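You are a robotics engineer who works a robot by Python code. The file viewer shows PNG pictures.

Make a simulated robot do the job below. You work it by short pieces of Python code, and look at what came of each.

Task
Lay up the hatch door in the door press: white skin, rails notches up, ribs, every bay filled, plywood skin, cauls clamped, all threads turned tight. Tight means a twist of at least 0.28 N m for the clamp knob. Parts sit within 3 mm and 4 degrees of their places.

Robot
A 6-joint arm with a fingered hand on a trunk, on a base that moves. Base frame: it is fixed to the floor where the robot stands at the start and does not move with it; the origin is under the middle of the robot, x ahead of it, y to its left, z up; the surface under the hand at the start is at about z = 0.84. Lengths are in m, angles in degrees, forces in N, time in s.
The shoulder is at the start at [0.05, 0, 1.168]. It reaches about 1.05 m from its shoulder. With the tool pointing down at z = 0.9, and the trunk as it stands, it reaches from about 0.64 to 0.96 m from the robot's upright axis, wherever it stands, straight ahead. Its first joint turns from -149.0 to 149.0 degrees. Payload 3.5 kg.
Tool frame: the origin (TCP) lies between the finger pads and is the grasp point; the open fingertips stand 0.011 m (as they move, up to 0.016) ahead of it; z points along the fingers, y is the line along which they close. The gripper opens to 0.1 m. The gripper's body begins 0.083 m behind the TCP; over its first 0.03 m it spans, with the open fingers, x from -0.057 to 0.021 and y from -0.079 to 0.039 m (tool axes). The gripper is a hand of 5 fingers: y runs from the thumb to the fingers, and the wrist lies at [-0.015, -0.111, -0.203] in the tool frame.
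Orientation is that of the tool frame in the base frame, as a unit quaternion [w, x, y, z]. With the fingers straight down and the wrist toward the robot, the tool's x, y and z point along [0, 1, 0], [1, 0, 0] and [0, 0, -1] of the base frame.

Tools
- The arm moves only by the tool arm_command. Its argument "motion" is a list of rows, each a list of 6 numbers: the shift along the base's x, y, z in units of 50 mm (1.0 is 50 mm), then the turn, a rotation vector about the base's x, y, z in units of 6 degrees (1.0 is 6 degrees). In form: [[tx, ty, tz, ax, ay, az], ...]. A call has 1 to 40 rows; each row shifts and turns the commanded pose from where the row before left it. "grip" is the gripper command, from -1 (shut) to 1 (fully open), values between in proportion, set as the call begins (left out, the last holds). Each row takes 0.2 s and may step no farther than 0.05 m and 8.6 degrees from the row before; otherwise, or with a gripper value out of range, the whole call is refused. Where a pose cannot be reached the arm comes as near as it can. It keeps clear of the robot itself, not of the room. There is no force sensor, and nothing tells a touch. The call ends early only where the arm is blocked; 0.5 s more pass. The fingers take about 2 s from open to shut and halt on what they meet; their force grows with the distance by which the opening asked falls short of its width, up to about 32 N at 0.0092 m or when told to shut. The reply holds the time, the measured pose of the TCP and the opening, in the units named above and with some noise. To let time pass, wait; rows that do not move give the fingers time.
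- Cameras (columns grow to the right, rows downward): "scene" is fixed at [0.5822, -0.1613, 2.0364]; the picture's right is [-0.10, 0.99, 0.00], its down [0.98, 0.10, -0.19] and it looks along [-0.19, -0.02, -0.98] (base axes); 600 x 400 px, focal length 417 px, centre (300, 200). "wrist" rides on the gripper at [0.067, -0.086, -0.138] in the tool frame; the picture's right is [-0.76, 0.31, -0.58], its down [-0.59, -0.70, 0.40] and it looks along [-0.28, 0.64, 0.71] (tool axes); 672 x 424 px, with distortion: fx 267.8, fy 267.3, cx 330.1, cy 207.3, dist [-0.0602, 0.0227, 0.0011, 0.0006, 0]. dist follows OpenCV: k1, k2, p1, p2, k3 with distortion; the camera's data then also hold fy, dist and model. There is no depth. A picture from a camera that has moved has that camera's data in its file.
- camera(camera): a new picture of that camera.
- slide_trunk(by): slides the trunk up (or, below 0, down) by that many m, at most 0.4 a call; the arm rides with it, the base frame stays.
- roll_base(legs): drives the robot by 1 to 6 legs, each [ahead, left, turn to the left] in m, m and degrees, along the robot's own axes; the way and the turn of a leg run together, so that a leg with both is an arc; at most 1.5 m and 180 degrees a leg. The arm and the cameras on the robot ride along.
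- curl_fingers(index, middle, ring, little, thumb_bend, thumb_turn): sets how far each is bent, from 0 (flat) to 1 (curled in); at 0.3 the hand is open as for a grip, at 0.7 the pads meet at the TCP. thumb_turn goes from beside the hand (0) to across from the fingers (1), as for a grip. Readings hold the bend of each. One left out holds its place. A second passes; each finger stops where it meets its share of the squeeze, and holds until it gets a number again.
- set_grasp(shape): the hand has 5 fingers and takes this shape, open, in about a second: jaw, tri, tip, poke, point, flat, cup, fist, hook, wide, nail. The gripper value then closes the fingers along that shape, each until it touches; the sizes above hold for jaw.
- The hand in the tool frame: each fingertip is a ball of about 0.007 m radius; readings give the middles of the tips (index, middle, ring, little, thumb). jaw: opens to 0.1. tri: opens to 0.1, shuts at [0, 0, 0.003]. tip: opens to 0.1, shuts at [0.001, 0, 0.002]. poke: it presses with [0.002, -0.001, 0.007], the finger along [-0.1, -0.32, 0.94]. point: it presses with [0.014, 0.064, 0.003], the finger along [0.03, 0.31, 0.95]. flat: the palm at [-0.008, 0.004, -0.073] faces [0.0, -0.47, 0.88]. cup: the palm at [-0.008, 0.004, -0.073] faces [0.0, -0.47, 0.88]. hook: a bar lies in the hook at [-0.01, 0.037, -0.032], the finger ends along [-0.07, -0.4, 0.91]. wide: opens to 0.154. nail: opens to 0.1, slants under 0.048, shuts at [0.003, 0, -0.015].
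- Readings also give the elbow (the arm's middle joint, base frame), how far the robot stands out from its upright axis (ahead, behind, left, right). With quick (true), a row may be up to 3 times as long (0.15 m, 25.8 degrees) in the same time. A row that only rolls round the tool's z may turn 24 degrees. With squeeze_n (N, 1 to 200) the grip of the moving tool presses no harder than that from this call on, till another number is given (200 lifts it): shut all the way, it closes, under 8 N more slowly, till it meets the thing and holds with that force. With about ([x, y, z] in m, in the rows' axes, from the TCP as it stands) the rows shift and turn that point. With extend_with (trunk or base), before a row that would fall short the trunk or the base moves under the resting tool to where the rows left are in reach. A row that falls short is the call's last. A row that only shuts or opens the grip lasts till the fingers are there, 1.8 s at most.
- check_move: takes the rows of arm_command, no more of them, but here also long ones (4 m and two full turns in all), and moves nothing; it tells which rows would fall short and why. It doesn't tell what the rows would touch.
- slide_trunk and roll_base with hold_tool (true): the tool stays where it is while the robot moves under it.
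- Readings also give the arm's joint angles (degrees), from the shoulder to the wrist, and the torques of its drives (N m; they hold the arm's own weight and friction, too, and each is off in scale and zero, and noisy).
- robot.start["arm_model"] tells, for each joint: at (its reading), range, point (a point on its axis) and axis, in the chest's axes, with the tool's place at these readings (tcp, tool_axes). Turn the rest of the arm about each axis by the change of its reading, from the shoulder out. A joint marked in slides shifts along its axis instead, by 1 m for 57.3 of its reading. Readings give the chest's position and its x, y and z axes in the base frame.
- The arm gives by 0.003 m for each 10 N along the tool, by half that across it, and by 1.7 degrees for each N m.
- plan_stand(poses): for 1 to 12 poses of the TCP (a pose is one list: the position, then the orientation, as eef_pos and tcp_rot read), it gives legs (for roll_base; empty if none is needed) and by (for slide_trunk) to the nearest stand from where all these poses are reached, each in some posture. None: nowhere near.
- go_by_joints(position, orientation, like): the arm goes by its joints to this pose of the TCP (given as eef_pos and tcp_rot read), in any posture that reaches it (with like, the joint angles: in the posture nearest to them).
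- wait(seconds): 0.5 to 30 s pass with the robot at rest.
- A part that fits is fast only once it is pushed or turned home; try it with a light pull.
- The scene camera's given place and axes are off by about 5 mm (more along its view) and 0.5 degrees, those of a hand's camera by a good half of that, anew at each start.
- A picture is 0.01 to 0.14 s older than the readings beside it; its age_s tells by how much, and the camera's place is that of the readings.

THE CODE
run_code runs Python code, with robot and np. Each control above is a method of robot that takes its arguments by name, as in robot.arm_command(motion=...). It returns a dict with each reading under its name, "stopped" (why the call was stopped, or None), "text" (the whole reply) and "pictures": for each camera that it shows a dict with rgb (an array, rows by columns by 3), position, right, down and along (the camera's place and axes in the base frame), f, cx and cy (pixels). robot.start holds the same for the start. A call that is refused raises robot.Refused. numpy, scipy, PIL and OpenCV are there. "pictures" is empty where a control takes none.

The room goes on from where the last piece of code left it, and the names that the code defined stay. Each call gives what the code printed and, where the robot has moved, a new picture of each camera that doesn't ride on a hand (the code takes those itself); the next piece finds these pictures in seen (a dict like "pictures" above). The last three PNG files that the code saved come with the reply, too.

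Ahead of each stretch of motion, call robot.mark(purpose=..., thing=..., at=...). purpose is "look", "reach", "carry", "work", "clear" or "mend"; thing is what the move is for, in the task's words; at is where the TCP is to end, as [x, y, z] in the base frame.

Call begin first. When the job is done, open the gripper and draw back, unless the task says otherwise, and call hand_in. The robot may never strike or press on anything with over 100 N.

Request:
begin()

```text
The code runs in /workdir/runs/start0.
time_s: 0.0
eef_pos: [0.3788, -0.6442, 1.1353]
tcp_rot: [0.0, 0.707, 0.707, 0.001]
gripper_width: 0.1
shape: jaw
bend: [0.3, 0.3, 0.3, 0.3, 0.3, 0.98]
fingertips: [[0.0058, 0.0552, 0.0004], [-0.0114, 0.0572, 0.0045], [-0.028, 0.0567, 0.0004], [-0.0424, 0.053, -0.0205], [0.0001, -0.0578, 0.0034]]
joint angles: [71.7, 103.9, 0.0, 13.4, 34.9, -90.5, -67.2]
joint torques: [2.21, 21.8, 0.15, 4.71, 1.23, 0.33, -0.03]
elbow: [0.236, -0.566, 1.3168]
trunk travel left (down, up): [-0.663, 0.047]
robot x, y, heading: [-0.0009, -0.0008, -0.0]
stands out: [0.449, 0.339, 0.31, 0.708]
chest position: [0.0002, -0.0008, 1.1681]
chest axes: [[1.0, 0.0, 0.0], [0.0, 1.0, 0.0009], [0.0, -0.0009, 1.0]]
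at 0 s; pictures: scene
```

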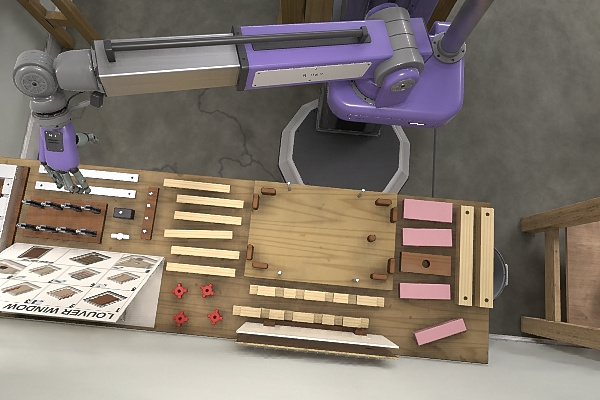

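```python
import numpy as np, cv2
from PIL import Image
print(robot.start.keys())
for k,v in robot.start.items():
    if k!='pictures': print(k, v)
p=robot.start['pictures']['scene']
print({k:v for k,v in p.items() if k!='rgb'})
im=Image.fromarray(p['rgb'])
im.crop((0,140,300,380)).resize((1500,1200),Image.LANCZOS).save('a.png')
im.crop((220,160,520,380)).resize((1500,1100),Image.LANCZOS).save('b.png')
```

```text
dict_keys(['stopped', 'text', 'time_s', 'eef_pos', 'tcp_rot', 'gripper_width', 'shape', 'bend', 'fingertips', 'joint angles', 'joint torques', 'elbow', 'trunk travel left (down, up)', 'robot x, y, heading', 'stands out', 'chest position', 'chest axes', 'pictures', 'arm_model'])
stopped None
text time_s: 0.0
eef_pos: [0.3788, -0.6442, 1.1353]
tcp_rot: [0.0, 0.707, 0.707, 0.001]
gripper_width: 0.1
shape: jaw
bend: [0.3, 0.3, 0.3, 0.3, 0.3, 0.98]
fingertips: [[0.0058, 0.0552, 0.0004], [-0.0114, 0.0572, 0.0045], [-0.028, 0.0567, 0.0004], [-0.0424, 0.053, -0.0205], [0.0001, -0.0578, 0.0034]]
joint angles: [71.7, 103.9, 0.0, 13.4, 34.9, -90.5, -67.2]
joint torques: [2.21, 21.8, 0.15, 4.71, 1.23, 0.33, -0.03]
elbow: [0.236, -0.566, 1.3168]
trunk travel left (down, up): [-0.663, 0.047]
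robot x, y, heading: [-0.0009, -0.0008, -0.0]
stands out: [0.449, 0.339, 0.31, 0.708]
chest position: [0.0002, -0.0008, 1.1681]
chest axes: [[1.0, 0.0, 0.0], [0.0, 1.0, 0.0009], [0.0, -0.0009, 1.0]]
time_s 0.0
eef_pos [0.3788, -0.6442, 1.1353]
tcp_rot [0.0, 0.707, 0.707, 0.001]
gripper_width 0.1
shape jaw
bend [0.3, 0.3, 0.3, 0.3, 0.3, 0.98]
fingertips [[0.0058, 0.0552, 0.0004], [-0.0114, 0.0572, 0.0045], [-0.028, 0.0567, 0.0004], [-0.0424, 0.053, -0.0205], [0.0001, -0.0578, 0.0034]]
joint angles [71.7, 103.9, 0.0, 13.4, 34.9, -90.5, -67.2]
joint torques [2.21, 21.8, 0.15, 4.71, 1.23, 0.33, -0.03]
elbow [0.236, -0.566, 1.3168]
trunk travel left (down, up) [-0.663, 0.047]
robot x, y, heading [-0.0009, -0.0008, -0.0]
stands out [0.449, 0.339, 0.31, 0.708]
chest position [0.0002, -0.0008, 1.1681]
chest axes [[1.0, 0.0, 0.0], [0.0, 1.0, 0.0009], [0.0, -0.0009, 1.0]]
arm_model {'at': [71.73, 103.89, 0.0, 13.41, 34.85, -90.5, -67.2], 'range': [[-147.0, 147.0], [38.0, 138.0], [0.0, 0.0], [0.0, 19.0], [-164.0, 164.0], [-115.0, 115.0], [-172.0, 172.0]], 'point': [[0.05, 0.0009, -0.1297], [0.05, 0.0011, 0.0003], [0.1596, -0.3307, 0.0871], [0.2369, -0.5649, 0.1483], [0.2369, -0.5649, 0.1483], [0.2673, -0.6571, 0.1724], [0.3064, -0.6571, 0.1205]], 'axis': [[0.0, -0.0009, -1.0], [-0.9496, -0.3135, 0.0003], [0.0, 0.0, 0.0], [0.3043, -0.9216, 0.241], [0.3043, -0.9216, 0.241], [-0.7362, -0.3881, -0.5544], [0.6018, -0.0007, -0.7987]], 'slides': [False, False, False, True, False, False, False], 'tcp': [0.3785, -0.6422, -0.0306], 'tool_axes': [[0.0, 1.0, -0.0009], [1.0, 0.0, -0.0001], [-0.0001, -0.0009, -1.0]]}
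{'position': array([ 0.5822, -0.1613,  2.0364]), 'right': array([-0.1037,  0.9946,  0.    ]), 'down': array([ 0.9765,  0.1018, -0.19  ]), 'along': array([-0.189 , -0.0197, -0.9818]), 'f': 417.3, 'cx': 300.0, 'cy': 200.0, 'age_s': 0.044}
at 0 s; pictures: a.png, b.png
```

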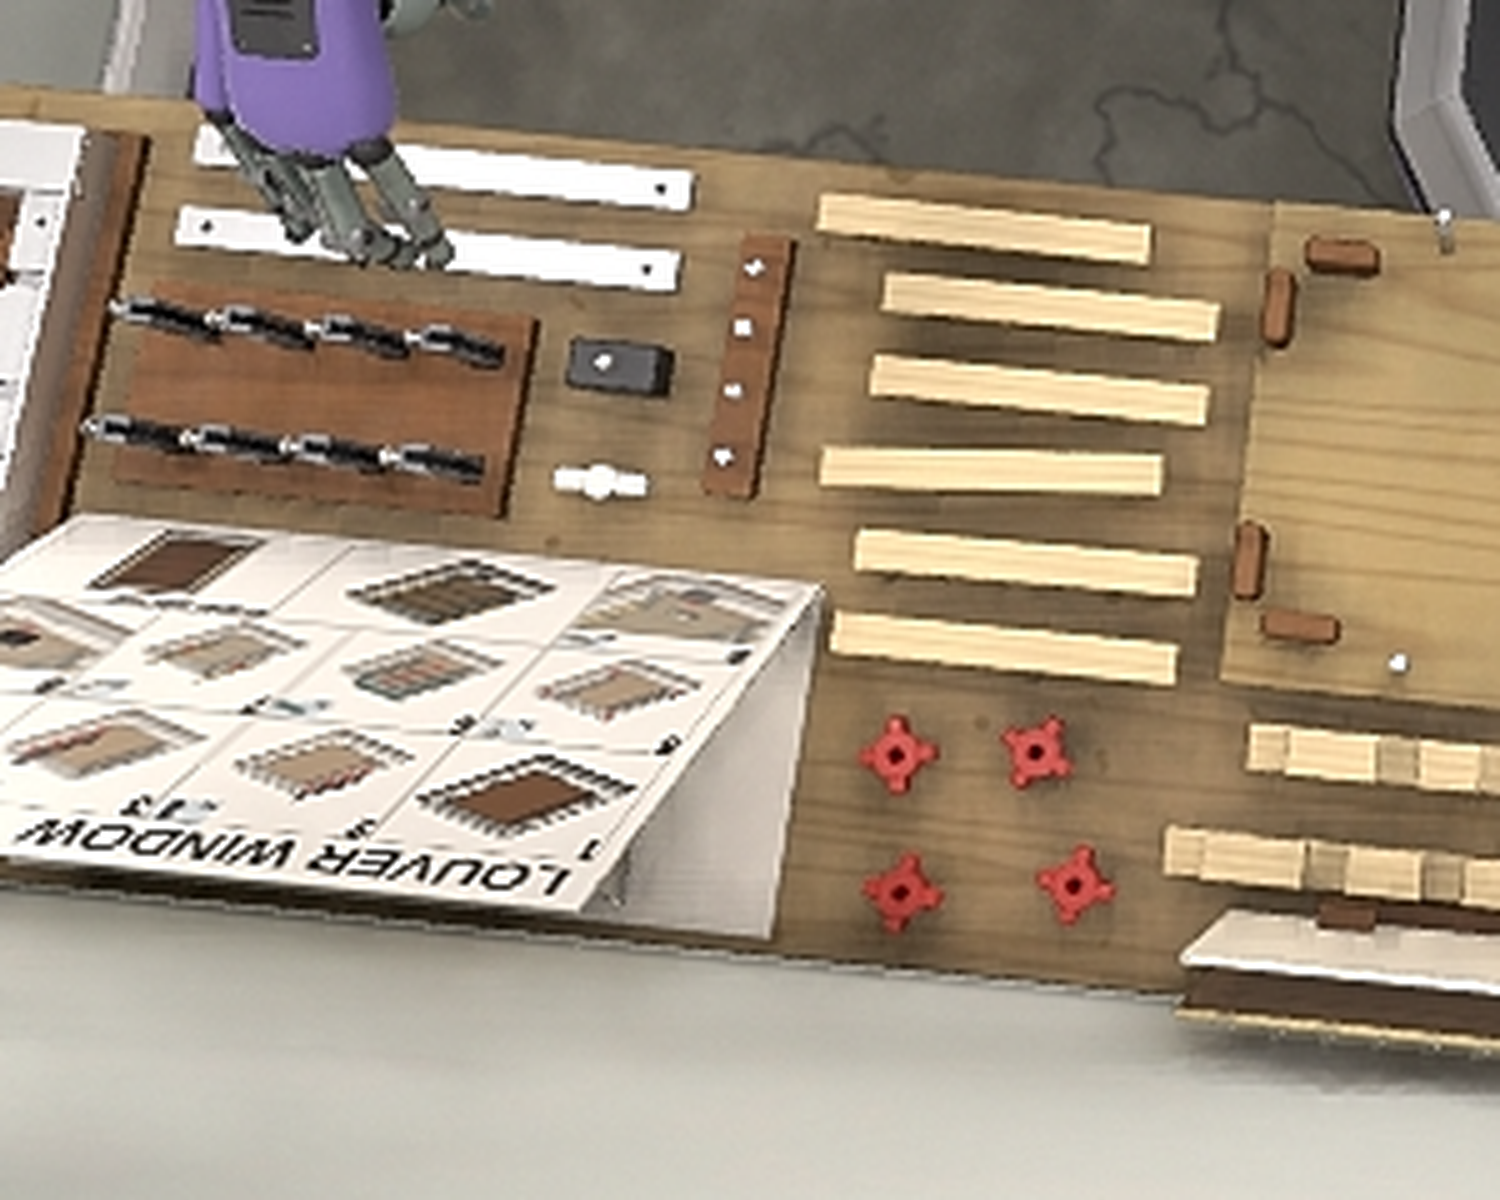

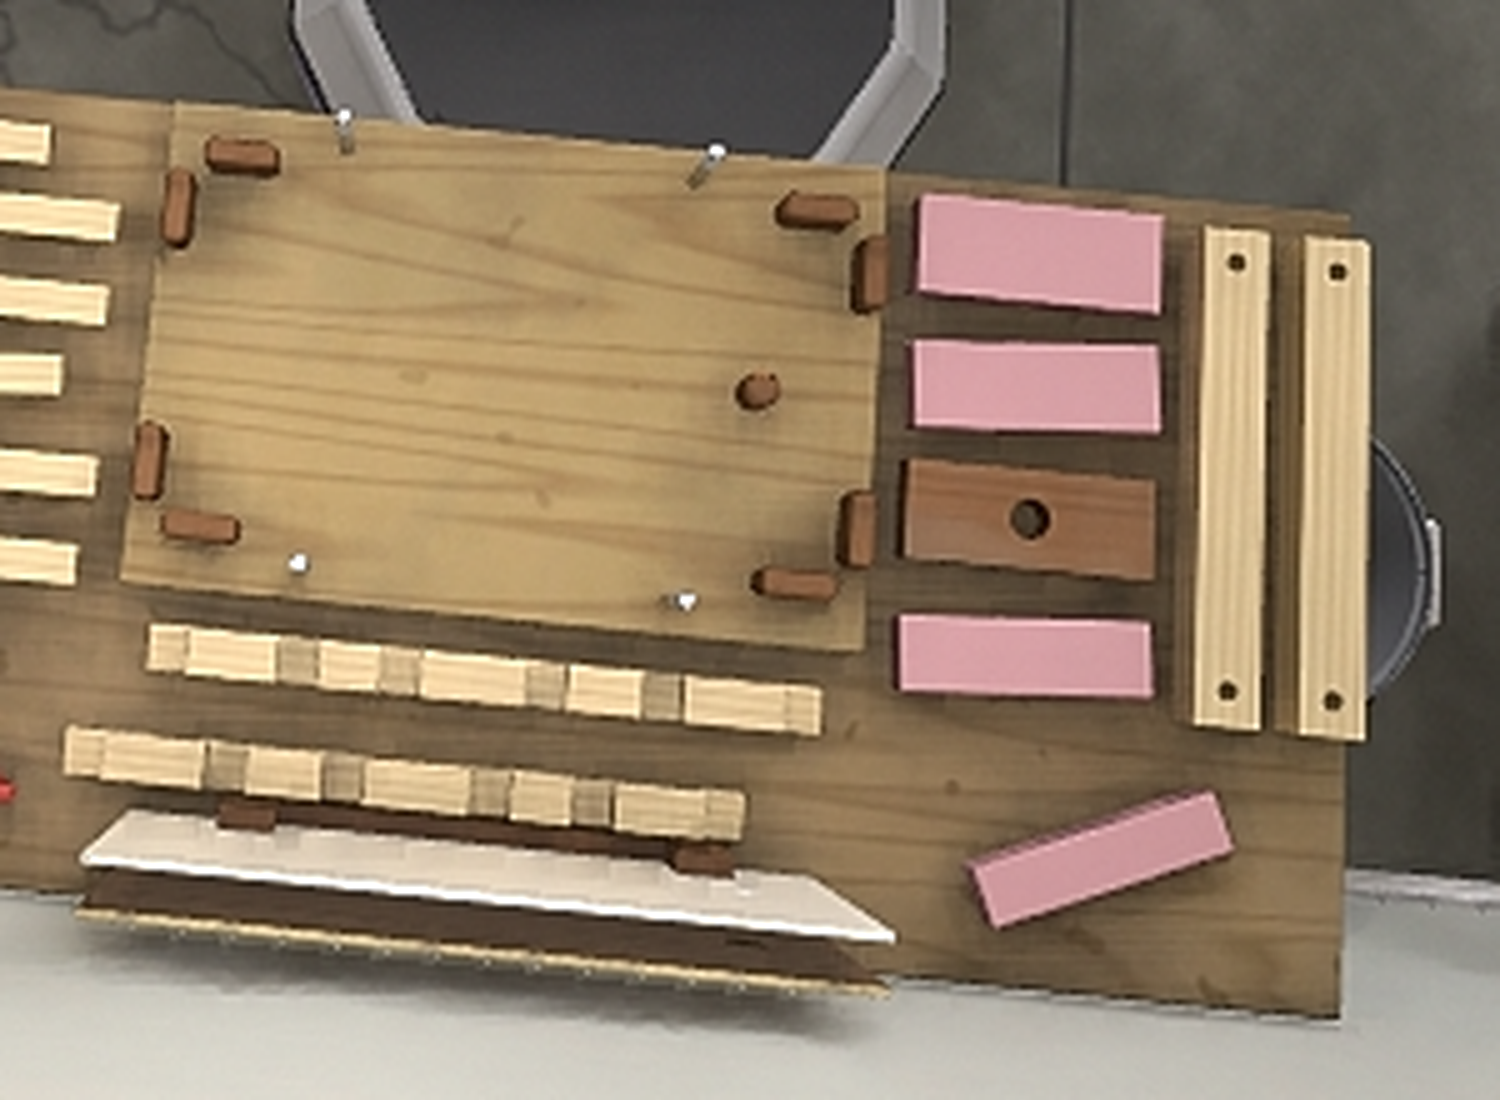

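```python
r=robot.camera(camera='wrist')
w=r['pictures']['wrist']
print({k:v for k,v in w.items() if k!='rgb'})
Image.fromarray(w['rgb']).resize((1344,848),Image.LANCZOS).save('w.png')
ims=[]
for i in range(12):
    ims.append(robot.camera(camera='scene')['pictures']['scene']['rgb'].astype(float))
S0=np.mean(ims,0)
print(np.std(ims,0).mean())
np.save('S0.npy',S0)
Image.fromarray(S0.astype(np.uint8)).resize((1800,1200),Image.BICUBIC).save('s.png')
print(r['time_s'] if 'time_s' in r else r.keys())
```

```text
{'position': array([ 0.2935, -0.5792,  1.2746]), 'right': array([ 0.3066, -0.7567,  0.5775]), 'down': array([-0.7016, -0.5897, -0.4001]), 'along': array([ 0.6432, -0.2825, -0.7116]), 'f': 267.8, 'cx': 330.1, 'cy': 207.3, 'fy': 267.3, 'dist': array([-0.0602,  0.0227,  0.0011,  0.0006,  0.    ]), 'model': 'radial', 'age_s': 0.025}
0.7763168958319496
dict_keys(['stopped', 'text', 'taken', 'pictures'])
at 0 s; pictures: w.png, s.png
```

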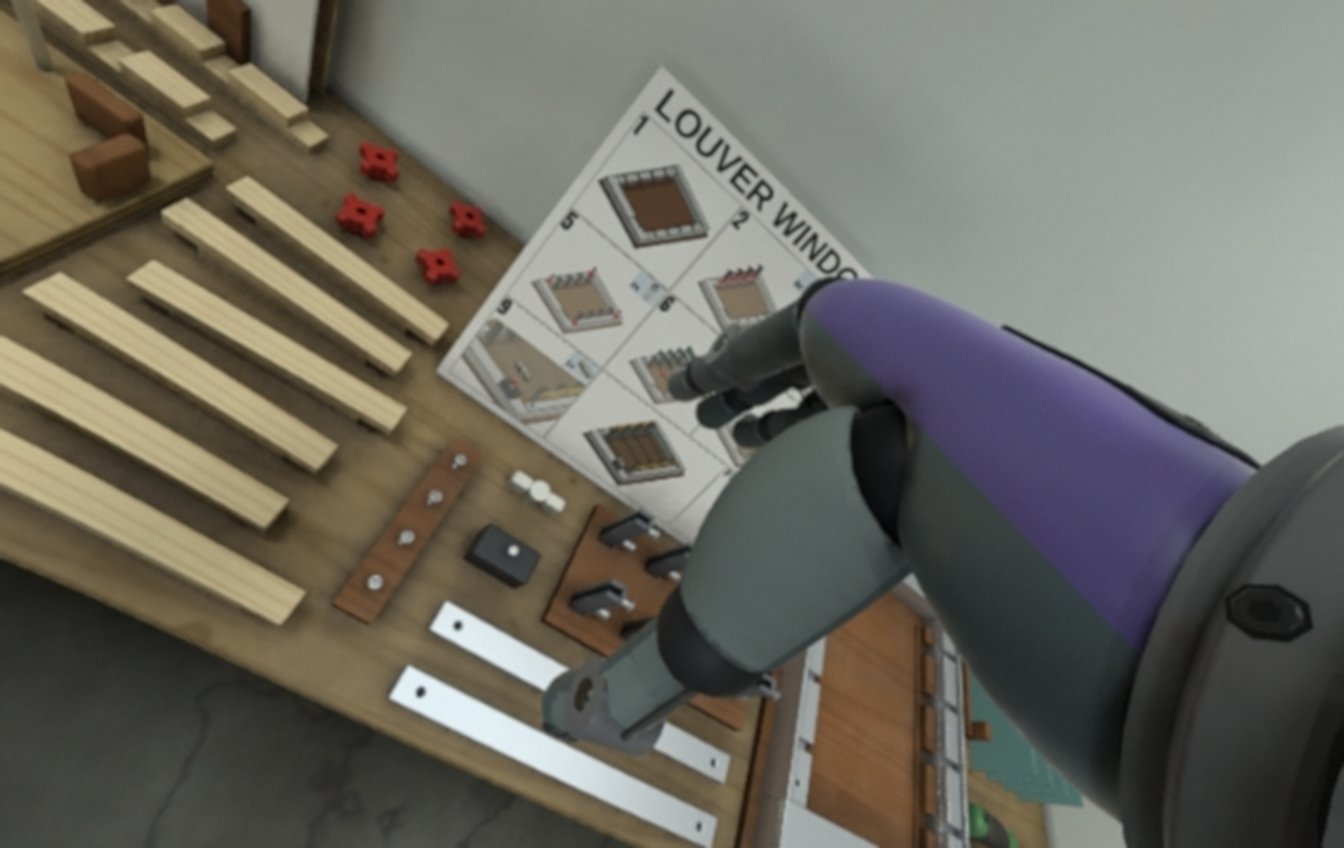

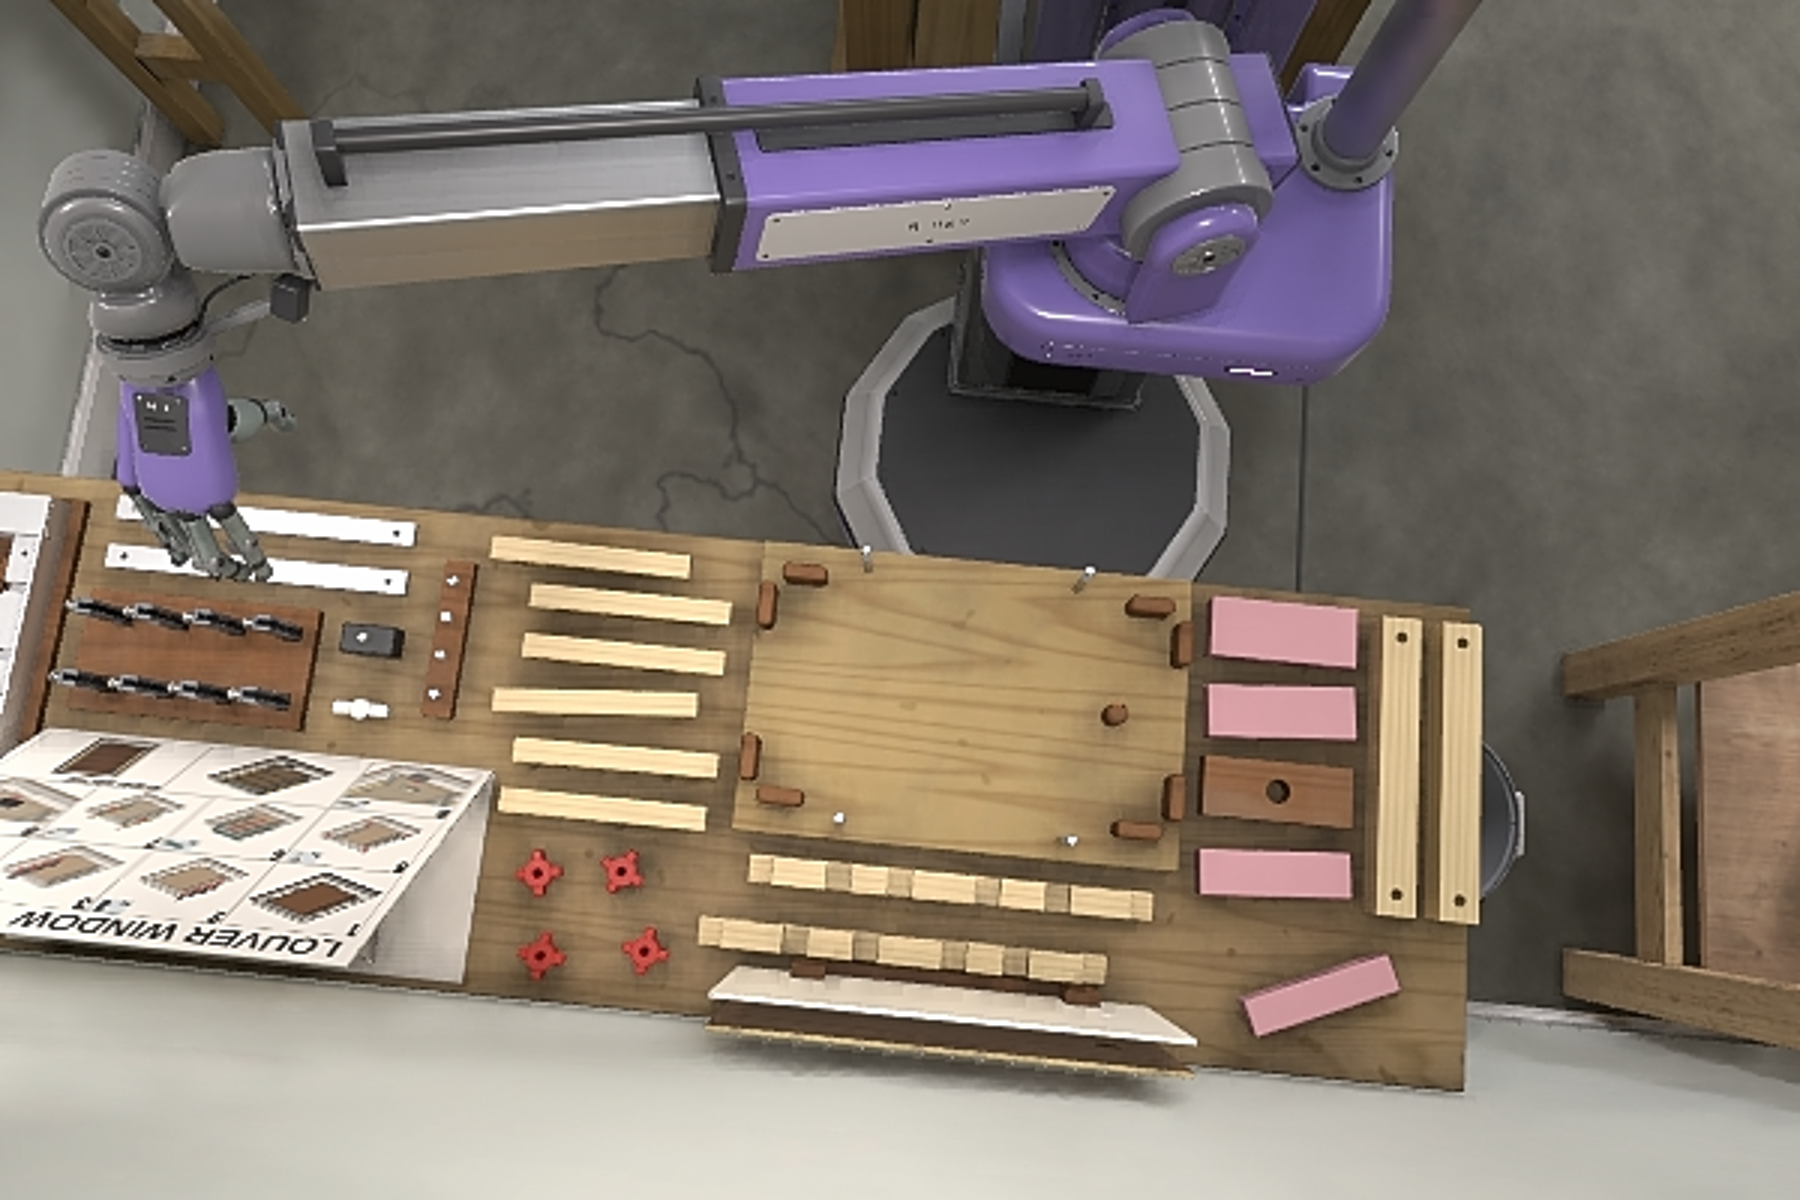

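```python
from scipy.spatial.transform import Rotation as Rot
from PIL import ImageDraw
SC=dict(robot.start['pictures']['scene']); SC['rgb']=S0
W0=w
def camR(c): return np.array([c['right'],c['down'],c['along']],float)
def proj(c,P):
    P=np.atleast_2d(np.array(P,float)); q=(P-c['position'])@camR(c).T
    x=q[:,0]/q[:,2]; y=q[:,1]/q[:,2]
    if 'dist' in c and c['dist'] is not None:
        k1,k2,p1,p2,k3=c['dist']; r2=x*x+y*y; s=1+k1*r2+k2*r2*r2+k3*r2**3
        x,y=x*s+2*p1*x*y+p2*(r2+2*x*x), y*s+p1*(r2+2*y*y)+2*p2*x*y
    return np.stack([c['f']*x+c['cx'],c.get('fy',c['f'])*y+c['cy']],1)
def ray(c,uv):
    uv=np.atleast_2d(np.array(uv,float))
    K=np.array([[c['f'],0,c['cx']],[0,c.get('fy',c['f']),c['cy']],[0,0,1]])
    d=np.array(c.get('dist',np.zeros(5)),float)
    n=cv2.undistortPointsIter(uv.reshape(-1,1,2),K,d,None,None,(3,50,1e-9)).reshape(-1,2)
    v=np.c_[n,np.ones(len(n))]@camR(c)
    return v/np.linalg.norm(v,axis=1)[:,None]
def bp(c,uv,z,ax=2):
    v=ray(c,uv); t=(z-c['position'][ax])/v[:,ax]
    return c['position']+v*t[:,None]
def tri(obs):
    A=np.zeros((3,3));b=np.zeros(3)
    for c,uv in obs:
        v=ray(c,uv)[0]; M=np.eye(3)-np.outer(v,v); A+=M; b+=M@c['position']
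    P=np.linalg.solve(A,b)
    return P,[np.round(proj(c,P)[0]-uv,2) for c,uv in obs]
def ortho(c,z,x0,x1,y0,y1,res=0.0005,grid=0.05,name=None,marks=None):
    # picture: right=+y, down=+x (like the scene camera)
    ys=np.arange(y0,y1,res); xs=np.arange(x0,x1,res)
    Y,X=np.meshgrid(ys,xs); P=np.stack([X.ravel(),Y.ravel(),np.full(X.size,z)],1)
    uv=proj(c,P); 
    beh=((P-c['position'])@c['along'])<0.01
    uv[beh]=-100
    uv=uv.reshape(X.shape+(2,)).astype(np.float32)
    o=cv2.remap(np.asarray(c['rgb'],np.float32),uv[...,0],uv[...,1],cv2.INTER_CUBIC)
    o=np.clip(o,0,255).astype(np.uint8)
    if name:
        im=Image.fromarray(o); d=ImageDraw.Draw(im,'RGBA')
        if grid:
            for g in np.arange(np.ceil(x0/grid)*grid,x1,grid):
                v=(g-x0)/res; d.line([(0,v),(im.width,v)],fill=(0,255,255,70)); d.text((2,v),'%.3f'%g,fill=(0,0,255,255))
            for g in np.arange(np.ceil(y0/grid)*grid,y1,grid):
                u=(g-y0)/res; d.line([(u,0),(u,im.height)],fill=(0,255,255,70)); d.text((u+2,2),'%.3f'%g,fill=(0,0,255,255))
        if marks:
            for m in marks:
                d.line([((p[1]-y0)/res,(p[0]-x0)/res) for p in m],fill=(255,0,0,200))
        im.save(name)
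    return o
def crop(c,u0,v0,u1,v1,s=6,name='c.png',pts=None,lines=None,tick=10,gain=None):
    us=(np.arange((u1-u0)*s)+0.5)/s+u0-0.5; vs=(np.arange((v1-v0)*s)+0.5)/s+v0-0.5
    U,V=np.meshgrid(us,vs)
    o=cv2.remap(np.asarray(c['rgb'],np.float32),U.astype(np.float32),V.astype(np.float32),cv2.INTER_CUBIC)
    if gain: o=255*(np.clip(o,0,255)/255)**gain
    im=Image.fromarray(np.clip(o,0,255).astype(np.uint8)); d=ImageDraw.Draw(im,'RGBA')
    T=lambda p:((p[0]-u0+0.5)*s-0.5,(p[1]-v0+0.5)*s-0.5)
    if tick:
        for u in range(int(np.ceil(u0/tick)*tick),u1,tick):
            x=T((u,0))[0]; d.line([(x,0),(x,8)],fill=(0,255,255,255)); d.text((x+2,8),str(u),fill=(0,255,255,255))
            for v in range(int(np.ceil(v0/tick)*tick),v1,tick):
                a,b=T((u,v)); d.ellipse([a-1,b-1,a+1,b+1],fill=(0,255,255,160))
        for v in range(int(np.ceil(v0/tick)*tick),v1,tick):
            y=T((0,v))[1]; d.line([(0,y),(8,y)],fill=(0,255,255,255)); d.text((9,y-5),str(v),fill=(0,255,255,255))
    if pts is not None:
        for p in proj(c,pts):
            a,b=T(p); d.ellipse([a-3,b-3,a+3,b+3],outline=(255,0,0,255))
    if lines is not None:
        for L in lines:
            L=np.array(L,float); Q=np.concatenate([np.linspace(L[i],L[i+1],8) for i in range(len(L)-1)])
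            d.line([T(p) for p in proj(c,Q)],fill=(255,0,0,200))
    if name: im.save(name)
    return im
ortho(SC,0.85,0.25,0.85,-0.75,-0.1,res=0.0005,name='a.png')
ortho(SC,0.85,0.25,0.85,-0.35,0.45,res=0.0005,name='b.png')
```

```text
at 0 s; pictures: a.png, b.png
```

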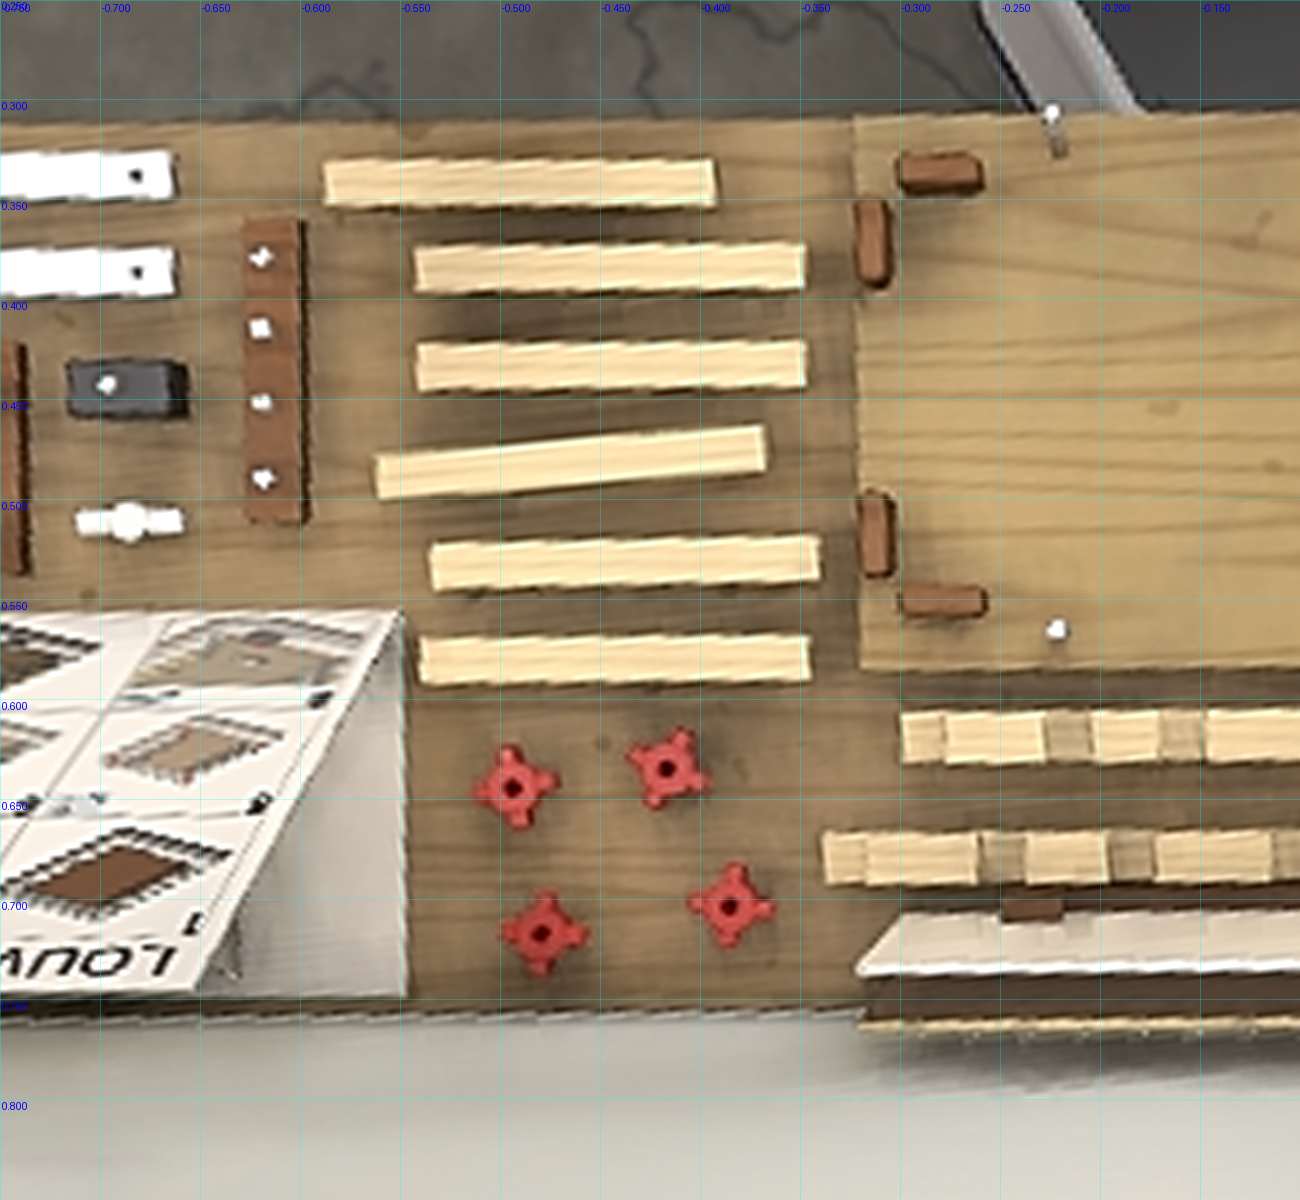

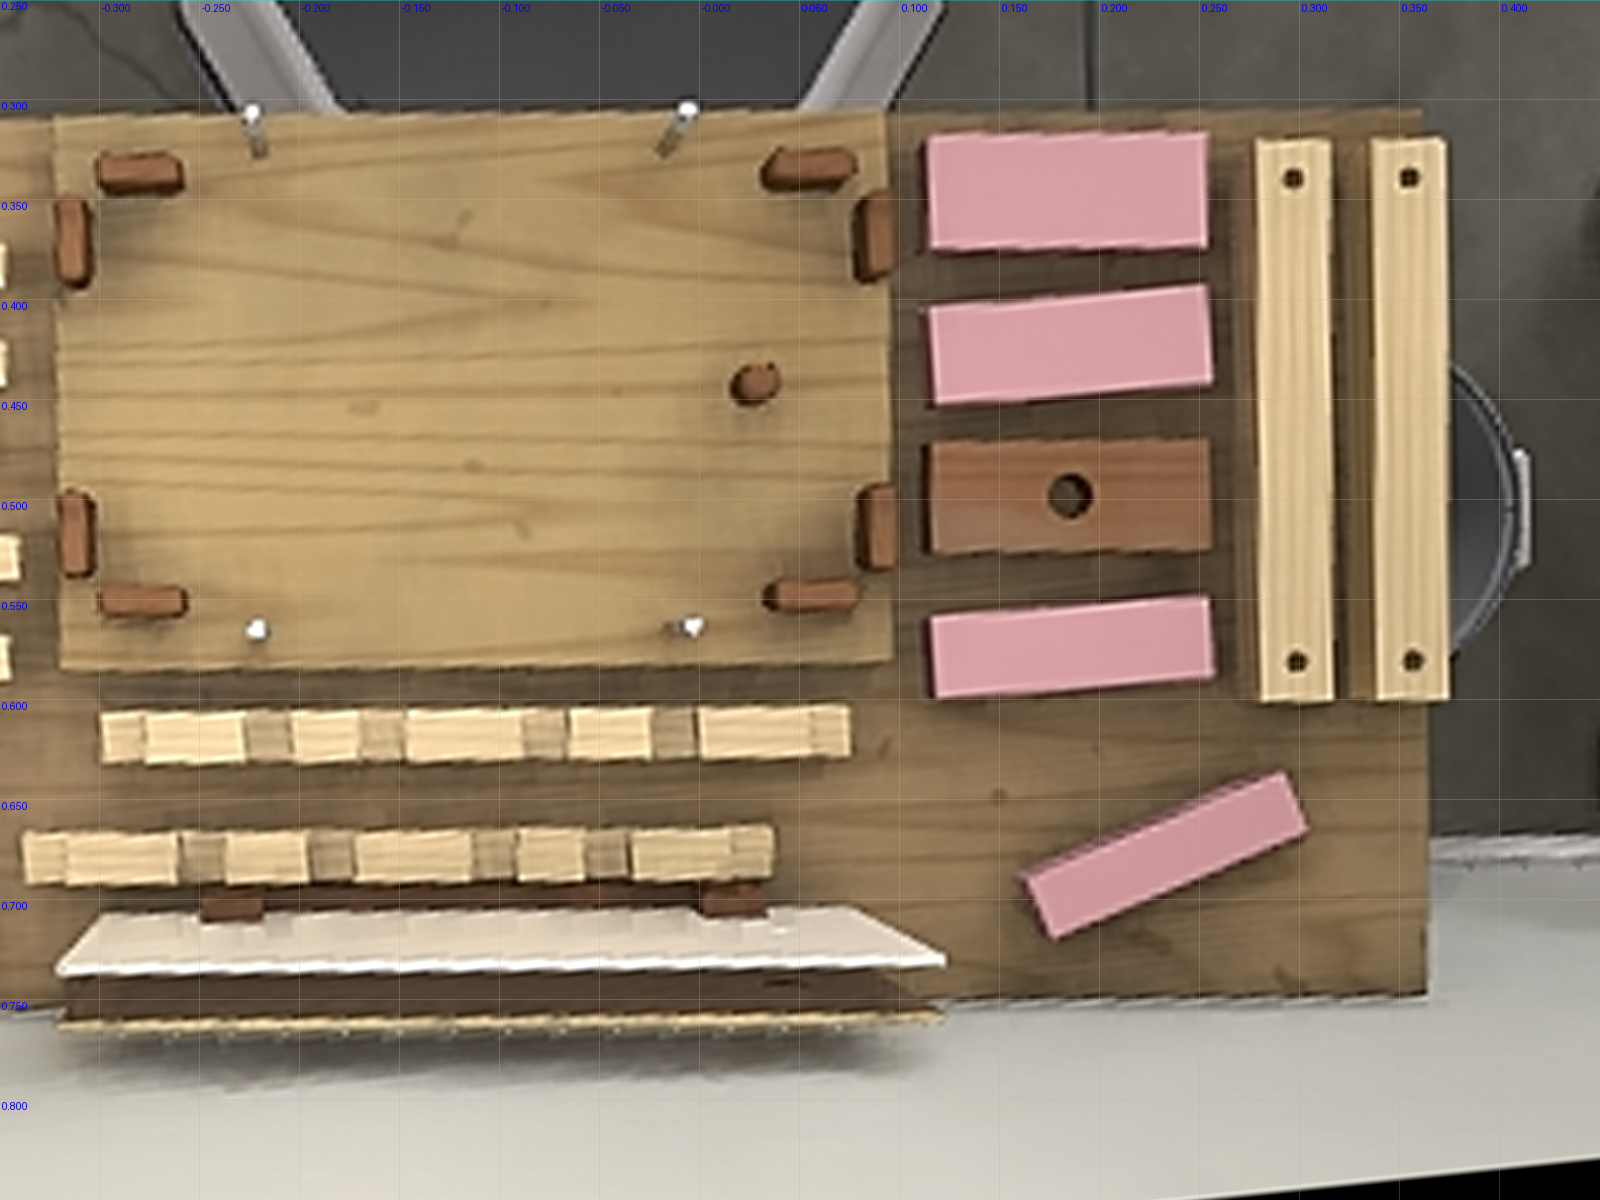

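```python
crop(SC,250,0,500,130,s=6,name='a.png',gain=0.7)
ims=[robot.camera(camera='wrist')['pictures']['wrist'] for i in range(8)]
W0=dict(ims[0]); W0['rgb']=np.mean([i['rgb'] for i in ims],0)
print(np.array([i['position'] for i in ims]), np.array([i['along'] for i in ims]))
crop(W0,0,0,260,180,s=6,name='b.png',gain=0.8)
crop(SC,220,270,420,380,s=8,name='c.png',gain=0.8)
```

```text
[[ 0.2935 -0.5792  1.2746]
 [ 0.2935 -0.5792  1.2746]
 [ 0.2935 -0.5792  1.2746]
 [ 0.2935 -0.5792  1.2746]
 [ 0.2935 -0.5792  1.2746]
 [ 0.2935 -0.5792  1.2746]
 [ 0.2935 -0.5792  1.2746]
 [ 0.2935 -0.5792  1.2746]] [[ 0.6432 -0.2825 -0.7116]
 [ 0.6432 -0.2825 -0.7116]
 [ 0.6432 -0.2825 -0.7116]
 [ 0.6432 -0.2825 -0.7116]
 [ 0.6432 -0.2825 -0.7116]
 [ 0.6432 -0.2825 -0.7116]
 [ 0.6432 -0.2825 -0.7116]
 [ 0.6432 -0.2825 -0.7116]]
at 0 s; pictures: a.png, b.png, c.png
```

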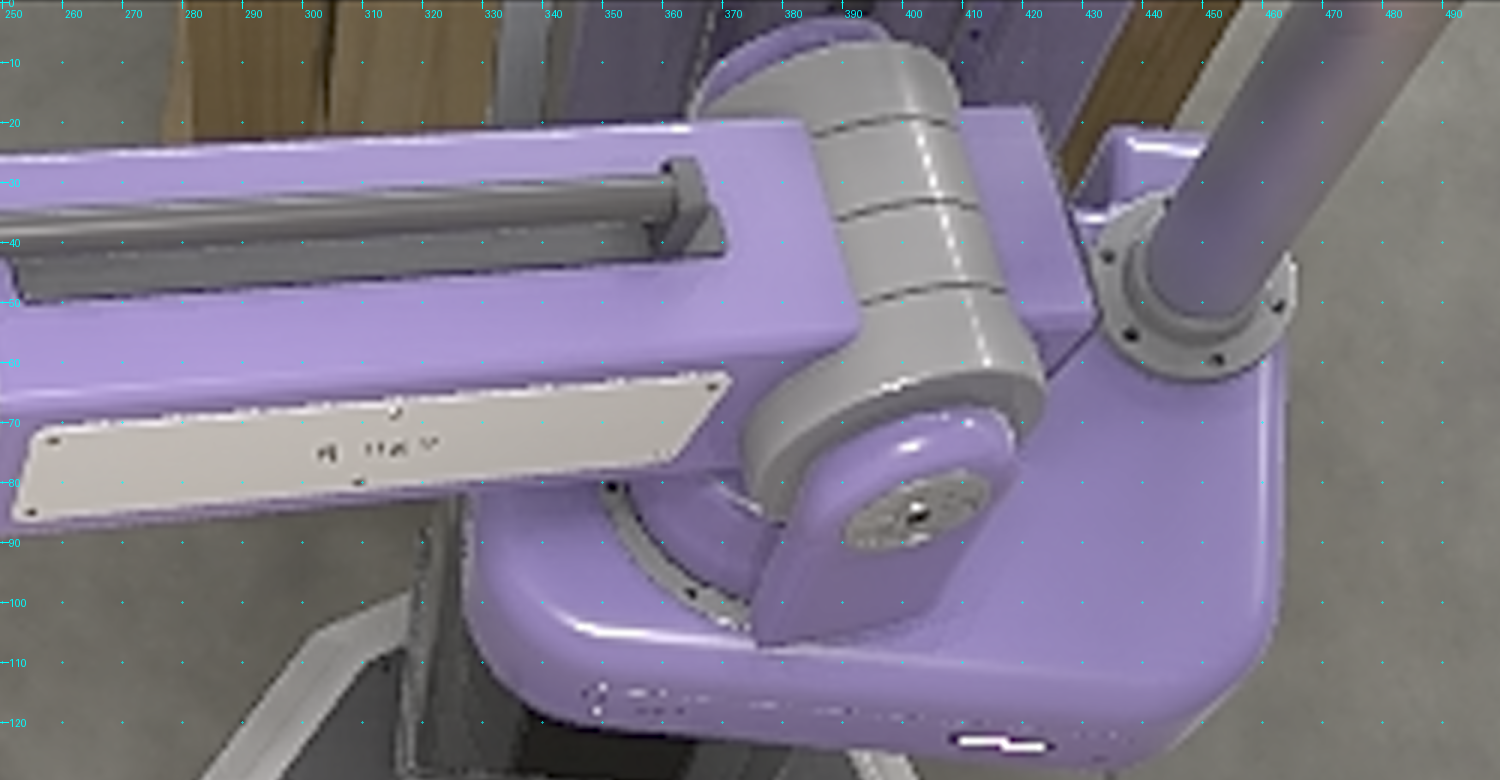

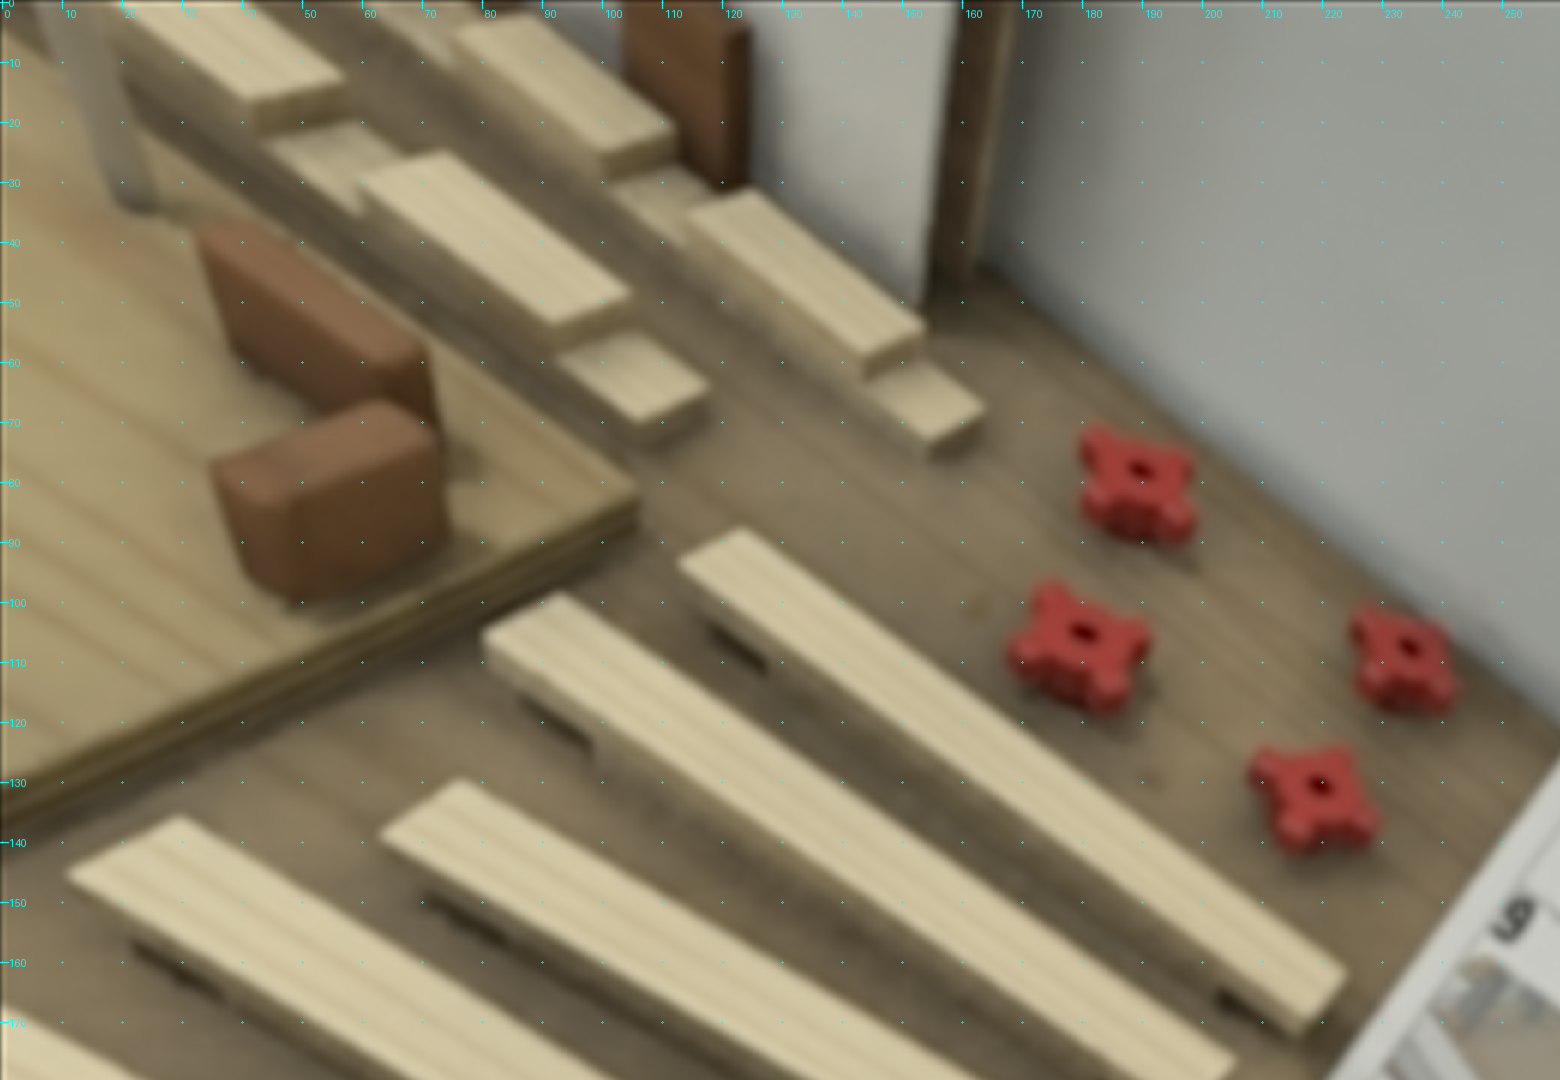

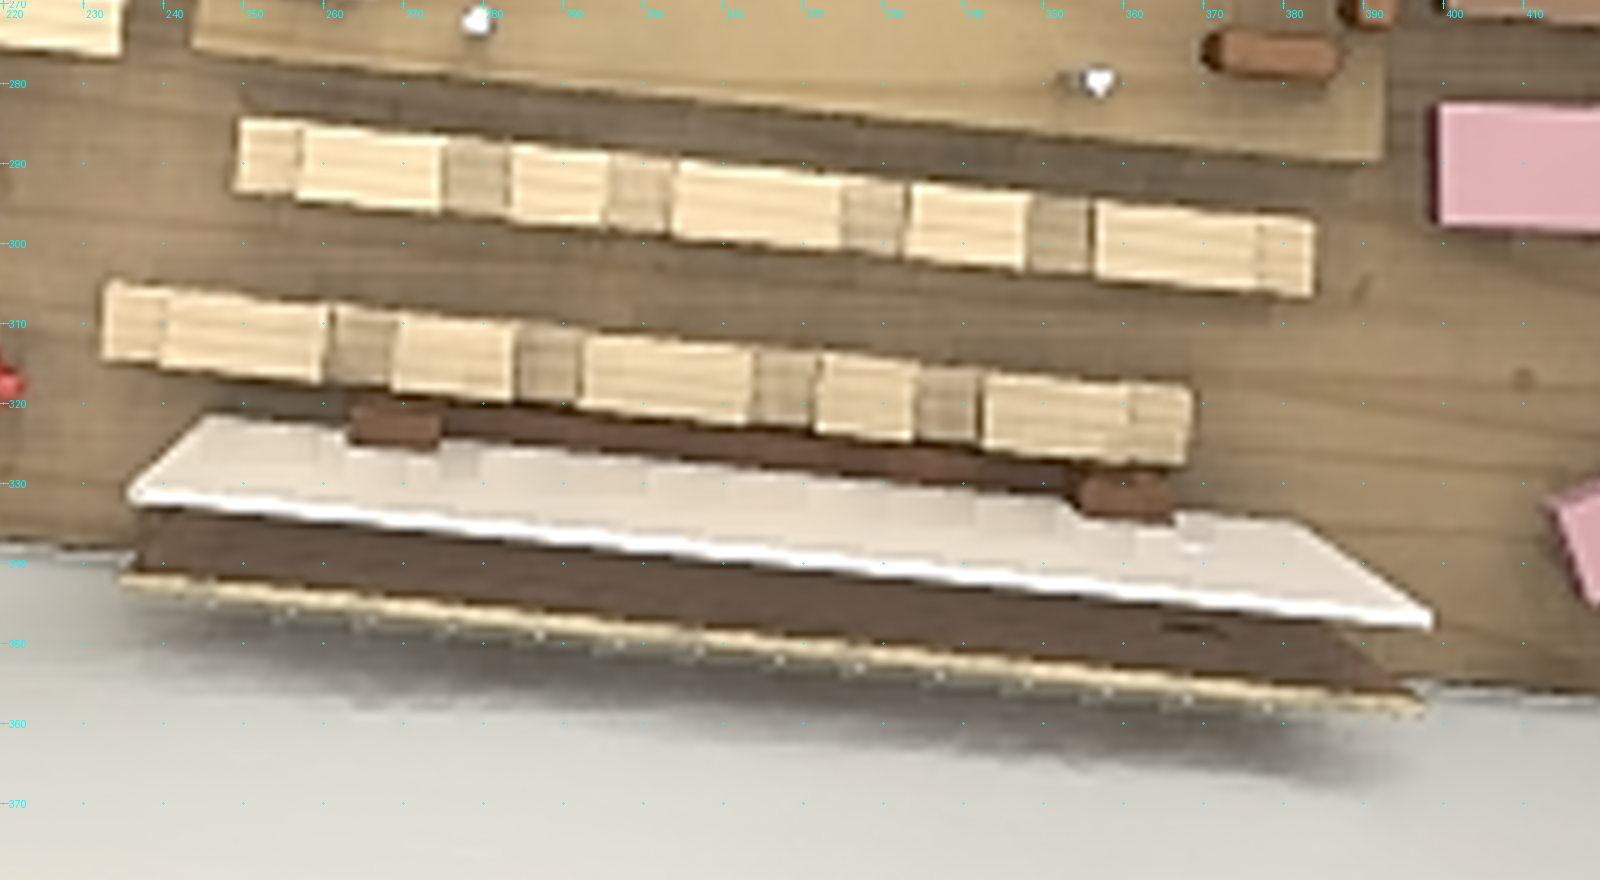

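```python
AM=robot.start['arm_model']
def q2R(q): return Rot.from_quat([q[1],q[2],q[3],q[0]]).as_matrix()
def R2q(R):
    x,y,z,w_=Rot.from_matrix(R).as_quat(); return [w_,x,y,z]
def rx(a): return Rot.from_euler('x',a,degrees=True).as_matrix()
def ry(a): return Rot.from_euler('y',a,degrees=True).as_matrix()
def rz(a): return Rot.from_euler('z',a,degrees=True).as_matrix()
RD=np.array([[0,1,0],[1,0,0],[0,0,-1.]]).T
def RT(psi=0,tilt=0,roll=0):
    # psi: heading of tool y; tilt>0: fingers point toward tool +y (wrist lower); roll about tool y
    return rz(psi)@ry(-tilt)@rx(roll)@RD
def fk(j):
    R=np.eye(3);t=np.zeros(3)
    for i in range(7):
        ax=np.array(AM['axis'][i]);p=np.array(AM['point'][i]);d=j[i]-AM['at'][i]
        if np.linalg.norm(ax)<.5: continue
        ax=ax/np.linalg.norm(ax)
        if AM['slides'][i]: Ri=np.eye(3);ti=ax*d/57.3
        else: Ri=Rot.from_rotvec(ax*np.radians(d)).as_matrix();ti=p-Ri@p
        t=R@ti+t;R=R@Ri
    return R@np.array(AM['tcp'])+t, R@np.array(AM['tool_axes']).T
from scipy.optimize import least_squares
def ik(p,R,chest,j0,head=0):
    idx=[0,1,3,4,5,6]
    pl=rz(-head)@(np.array(p)-chest); Rl=rz(-head)@R
    def f(x):
        j=np.zeros(7);j[idx]=x;pp,RR=fk(j)
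        return np.r_[(pp-pl)*100,Rot.from_matrix(RR@Rl.T).as_rotvec()*20]
    s=least_squares(f,np.array(j0,float)[idx]);j=np.zeros(7);j[idx]=s.x
    ok=s.cost<1e-4 and all(AM['range'][i][0]<=j[i]<=AM['range'][i][1] for i in idx)
    return np.round(j,1),ok
J0=robot.start['joint angles']
for p,R in [((0.55,-0.35,1.135),RT(0)),((0.62,-0.12,1.135),RT(0))]:
    print(p,ik(p,R,np.array([0,0,1.168]),J0))
ch=np.array([-0.25,-0.1,1.168]); jj=[0,90,0,10,0,-50,0]
for p,R in [((0.708,-0.11,1.03),RT(0)),((0.36,-0.11,0.89),RT(0,80)),((0.68,-0.15,0.85),RT(0)),((0.36,-0.11,0.865),RT(0)),((0.34,-0.49,0.85),RT(0)),((0.58,-0.45,0.85),RT(0)),((0.44,-0.11,0.87),RT(90)),((0.44,-0.11,0.87),RT(-90)),((0.36,-0.11,0.87),RT(179)),((0.34,0.18,0.85),RT(0)),((0.68,0.23,0.85),RT(20)),((0.46,0.35,0.85),RT(90))]:
    print(p,ik(p,R,ch,jj))
crop(SC,160,230,260,335,s=12,name='a.png',tick=5)
```

```text
(0.55, -0.35, 1.135) (array([ 43.3, 107.6,   0. ,   4.6,  24.8, -79.9, -41.6]), True)
(0.62, -0.12, 1.135) (array([ 16.5, 109.5,   0. ,   1.6,  10.3, -73.9, -16.2]), True)
(0.708, -0.11, 1.03) (array([  1.9,  94.6,   0. ,  18.3,   1.4, -57.7,  -2.2]), True)
(0.36, -0.11, 0.89) (array([ 4.3, 44.1,  0. ,  0.6, -4. , 73. ,  3.2]), True)
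(0.68, -0.15, 0.85) (array([  4.9,  81.5,   0. ,  17.2,   4.3, -44.7,  -6.9]), True)
(0.36, -0.11, 0.865) (array([  3.3,  77.4,   0. ,  -1.1,   3.1, -40.5,  -5. ]), False)
(0.34, -0.49, 0.85) (array([ 43.4,  78.9,   0. ,   7. ,  30.6, -54.4, -56.1]), True)
(0.58, -0.45, 0.85) (array([ 28.7,  81.4,   0. ,  16.7,  22.2, -50.1, -38.2]), True)
(0.44, -0.11, 0.87) (array([  10.6,   81.8,    0. ,   11.1,   36.3,  -89.8, -103.3]), True)
(0.44, -0.11, 0.87) (array([ -9.1,  81.4,   0. ,   9.2, -36.4, -88.6, 102.4]), True)
(0.36, -0.11, 0.87) (array([  -0.2,   81.9,    0. ,   11.4,    0.9, -118.9, -178.7]), False)
(0.34, 0.18, 0.85) (array([-31.6,  77.1,   0. ,   2.1, -25.4, -47.3,  44. ]), True)
(0.68, 0.23, 0.85) (array([-19.5,  82.1,   0. ,  20.4,   0.5, -45.1,  -0.7]), False)
(0.46, 0.35, 0.85) (array([-26.6,  81.3,   0. ,  16.2,  35.8, -67.2, -73.5]), True)
at 0 s; pictures: a.png
```

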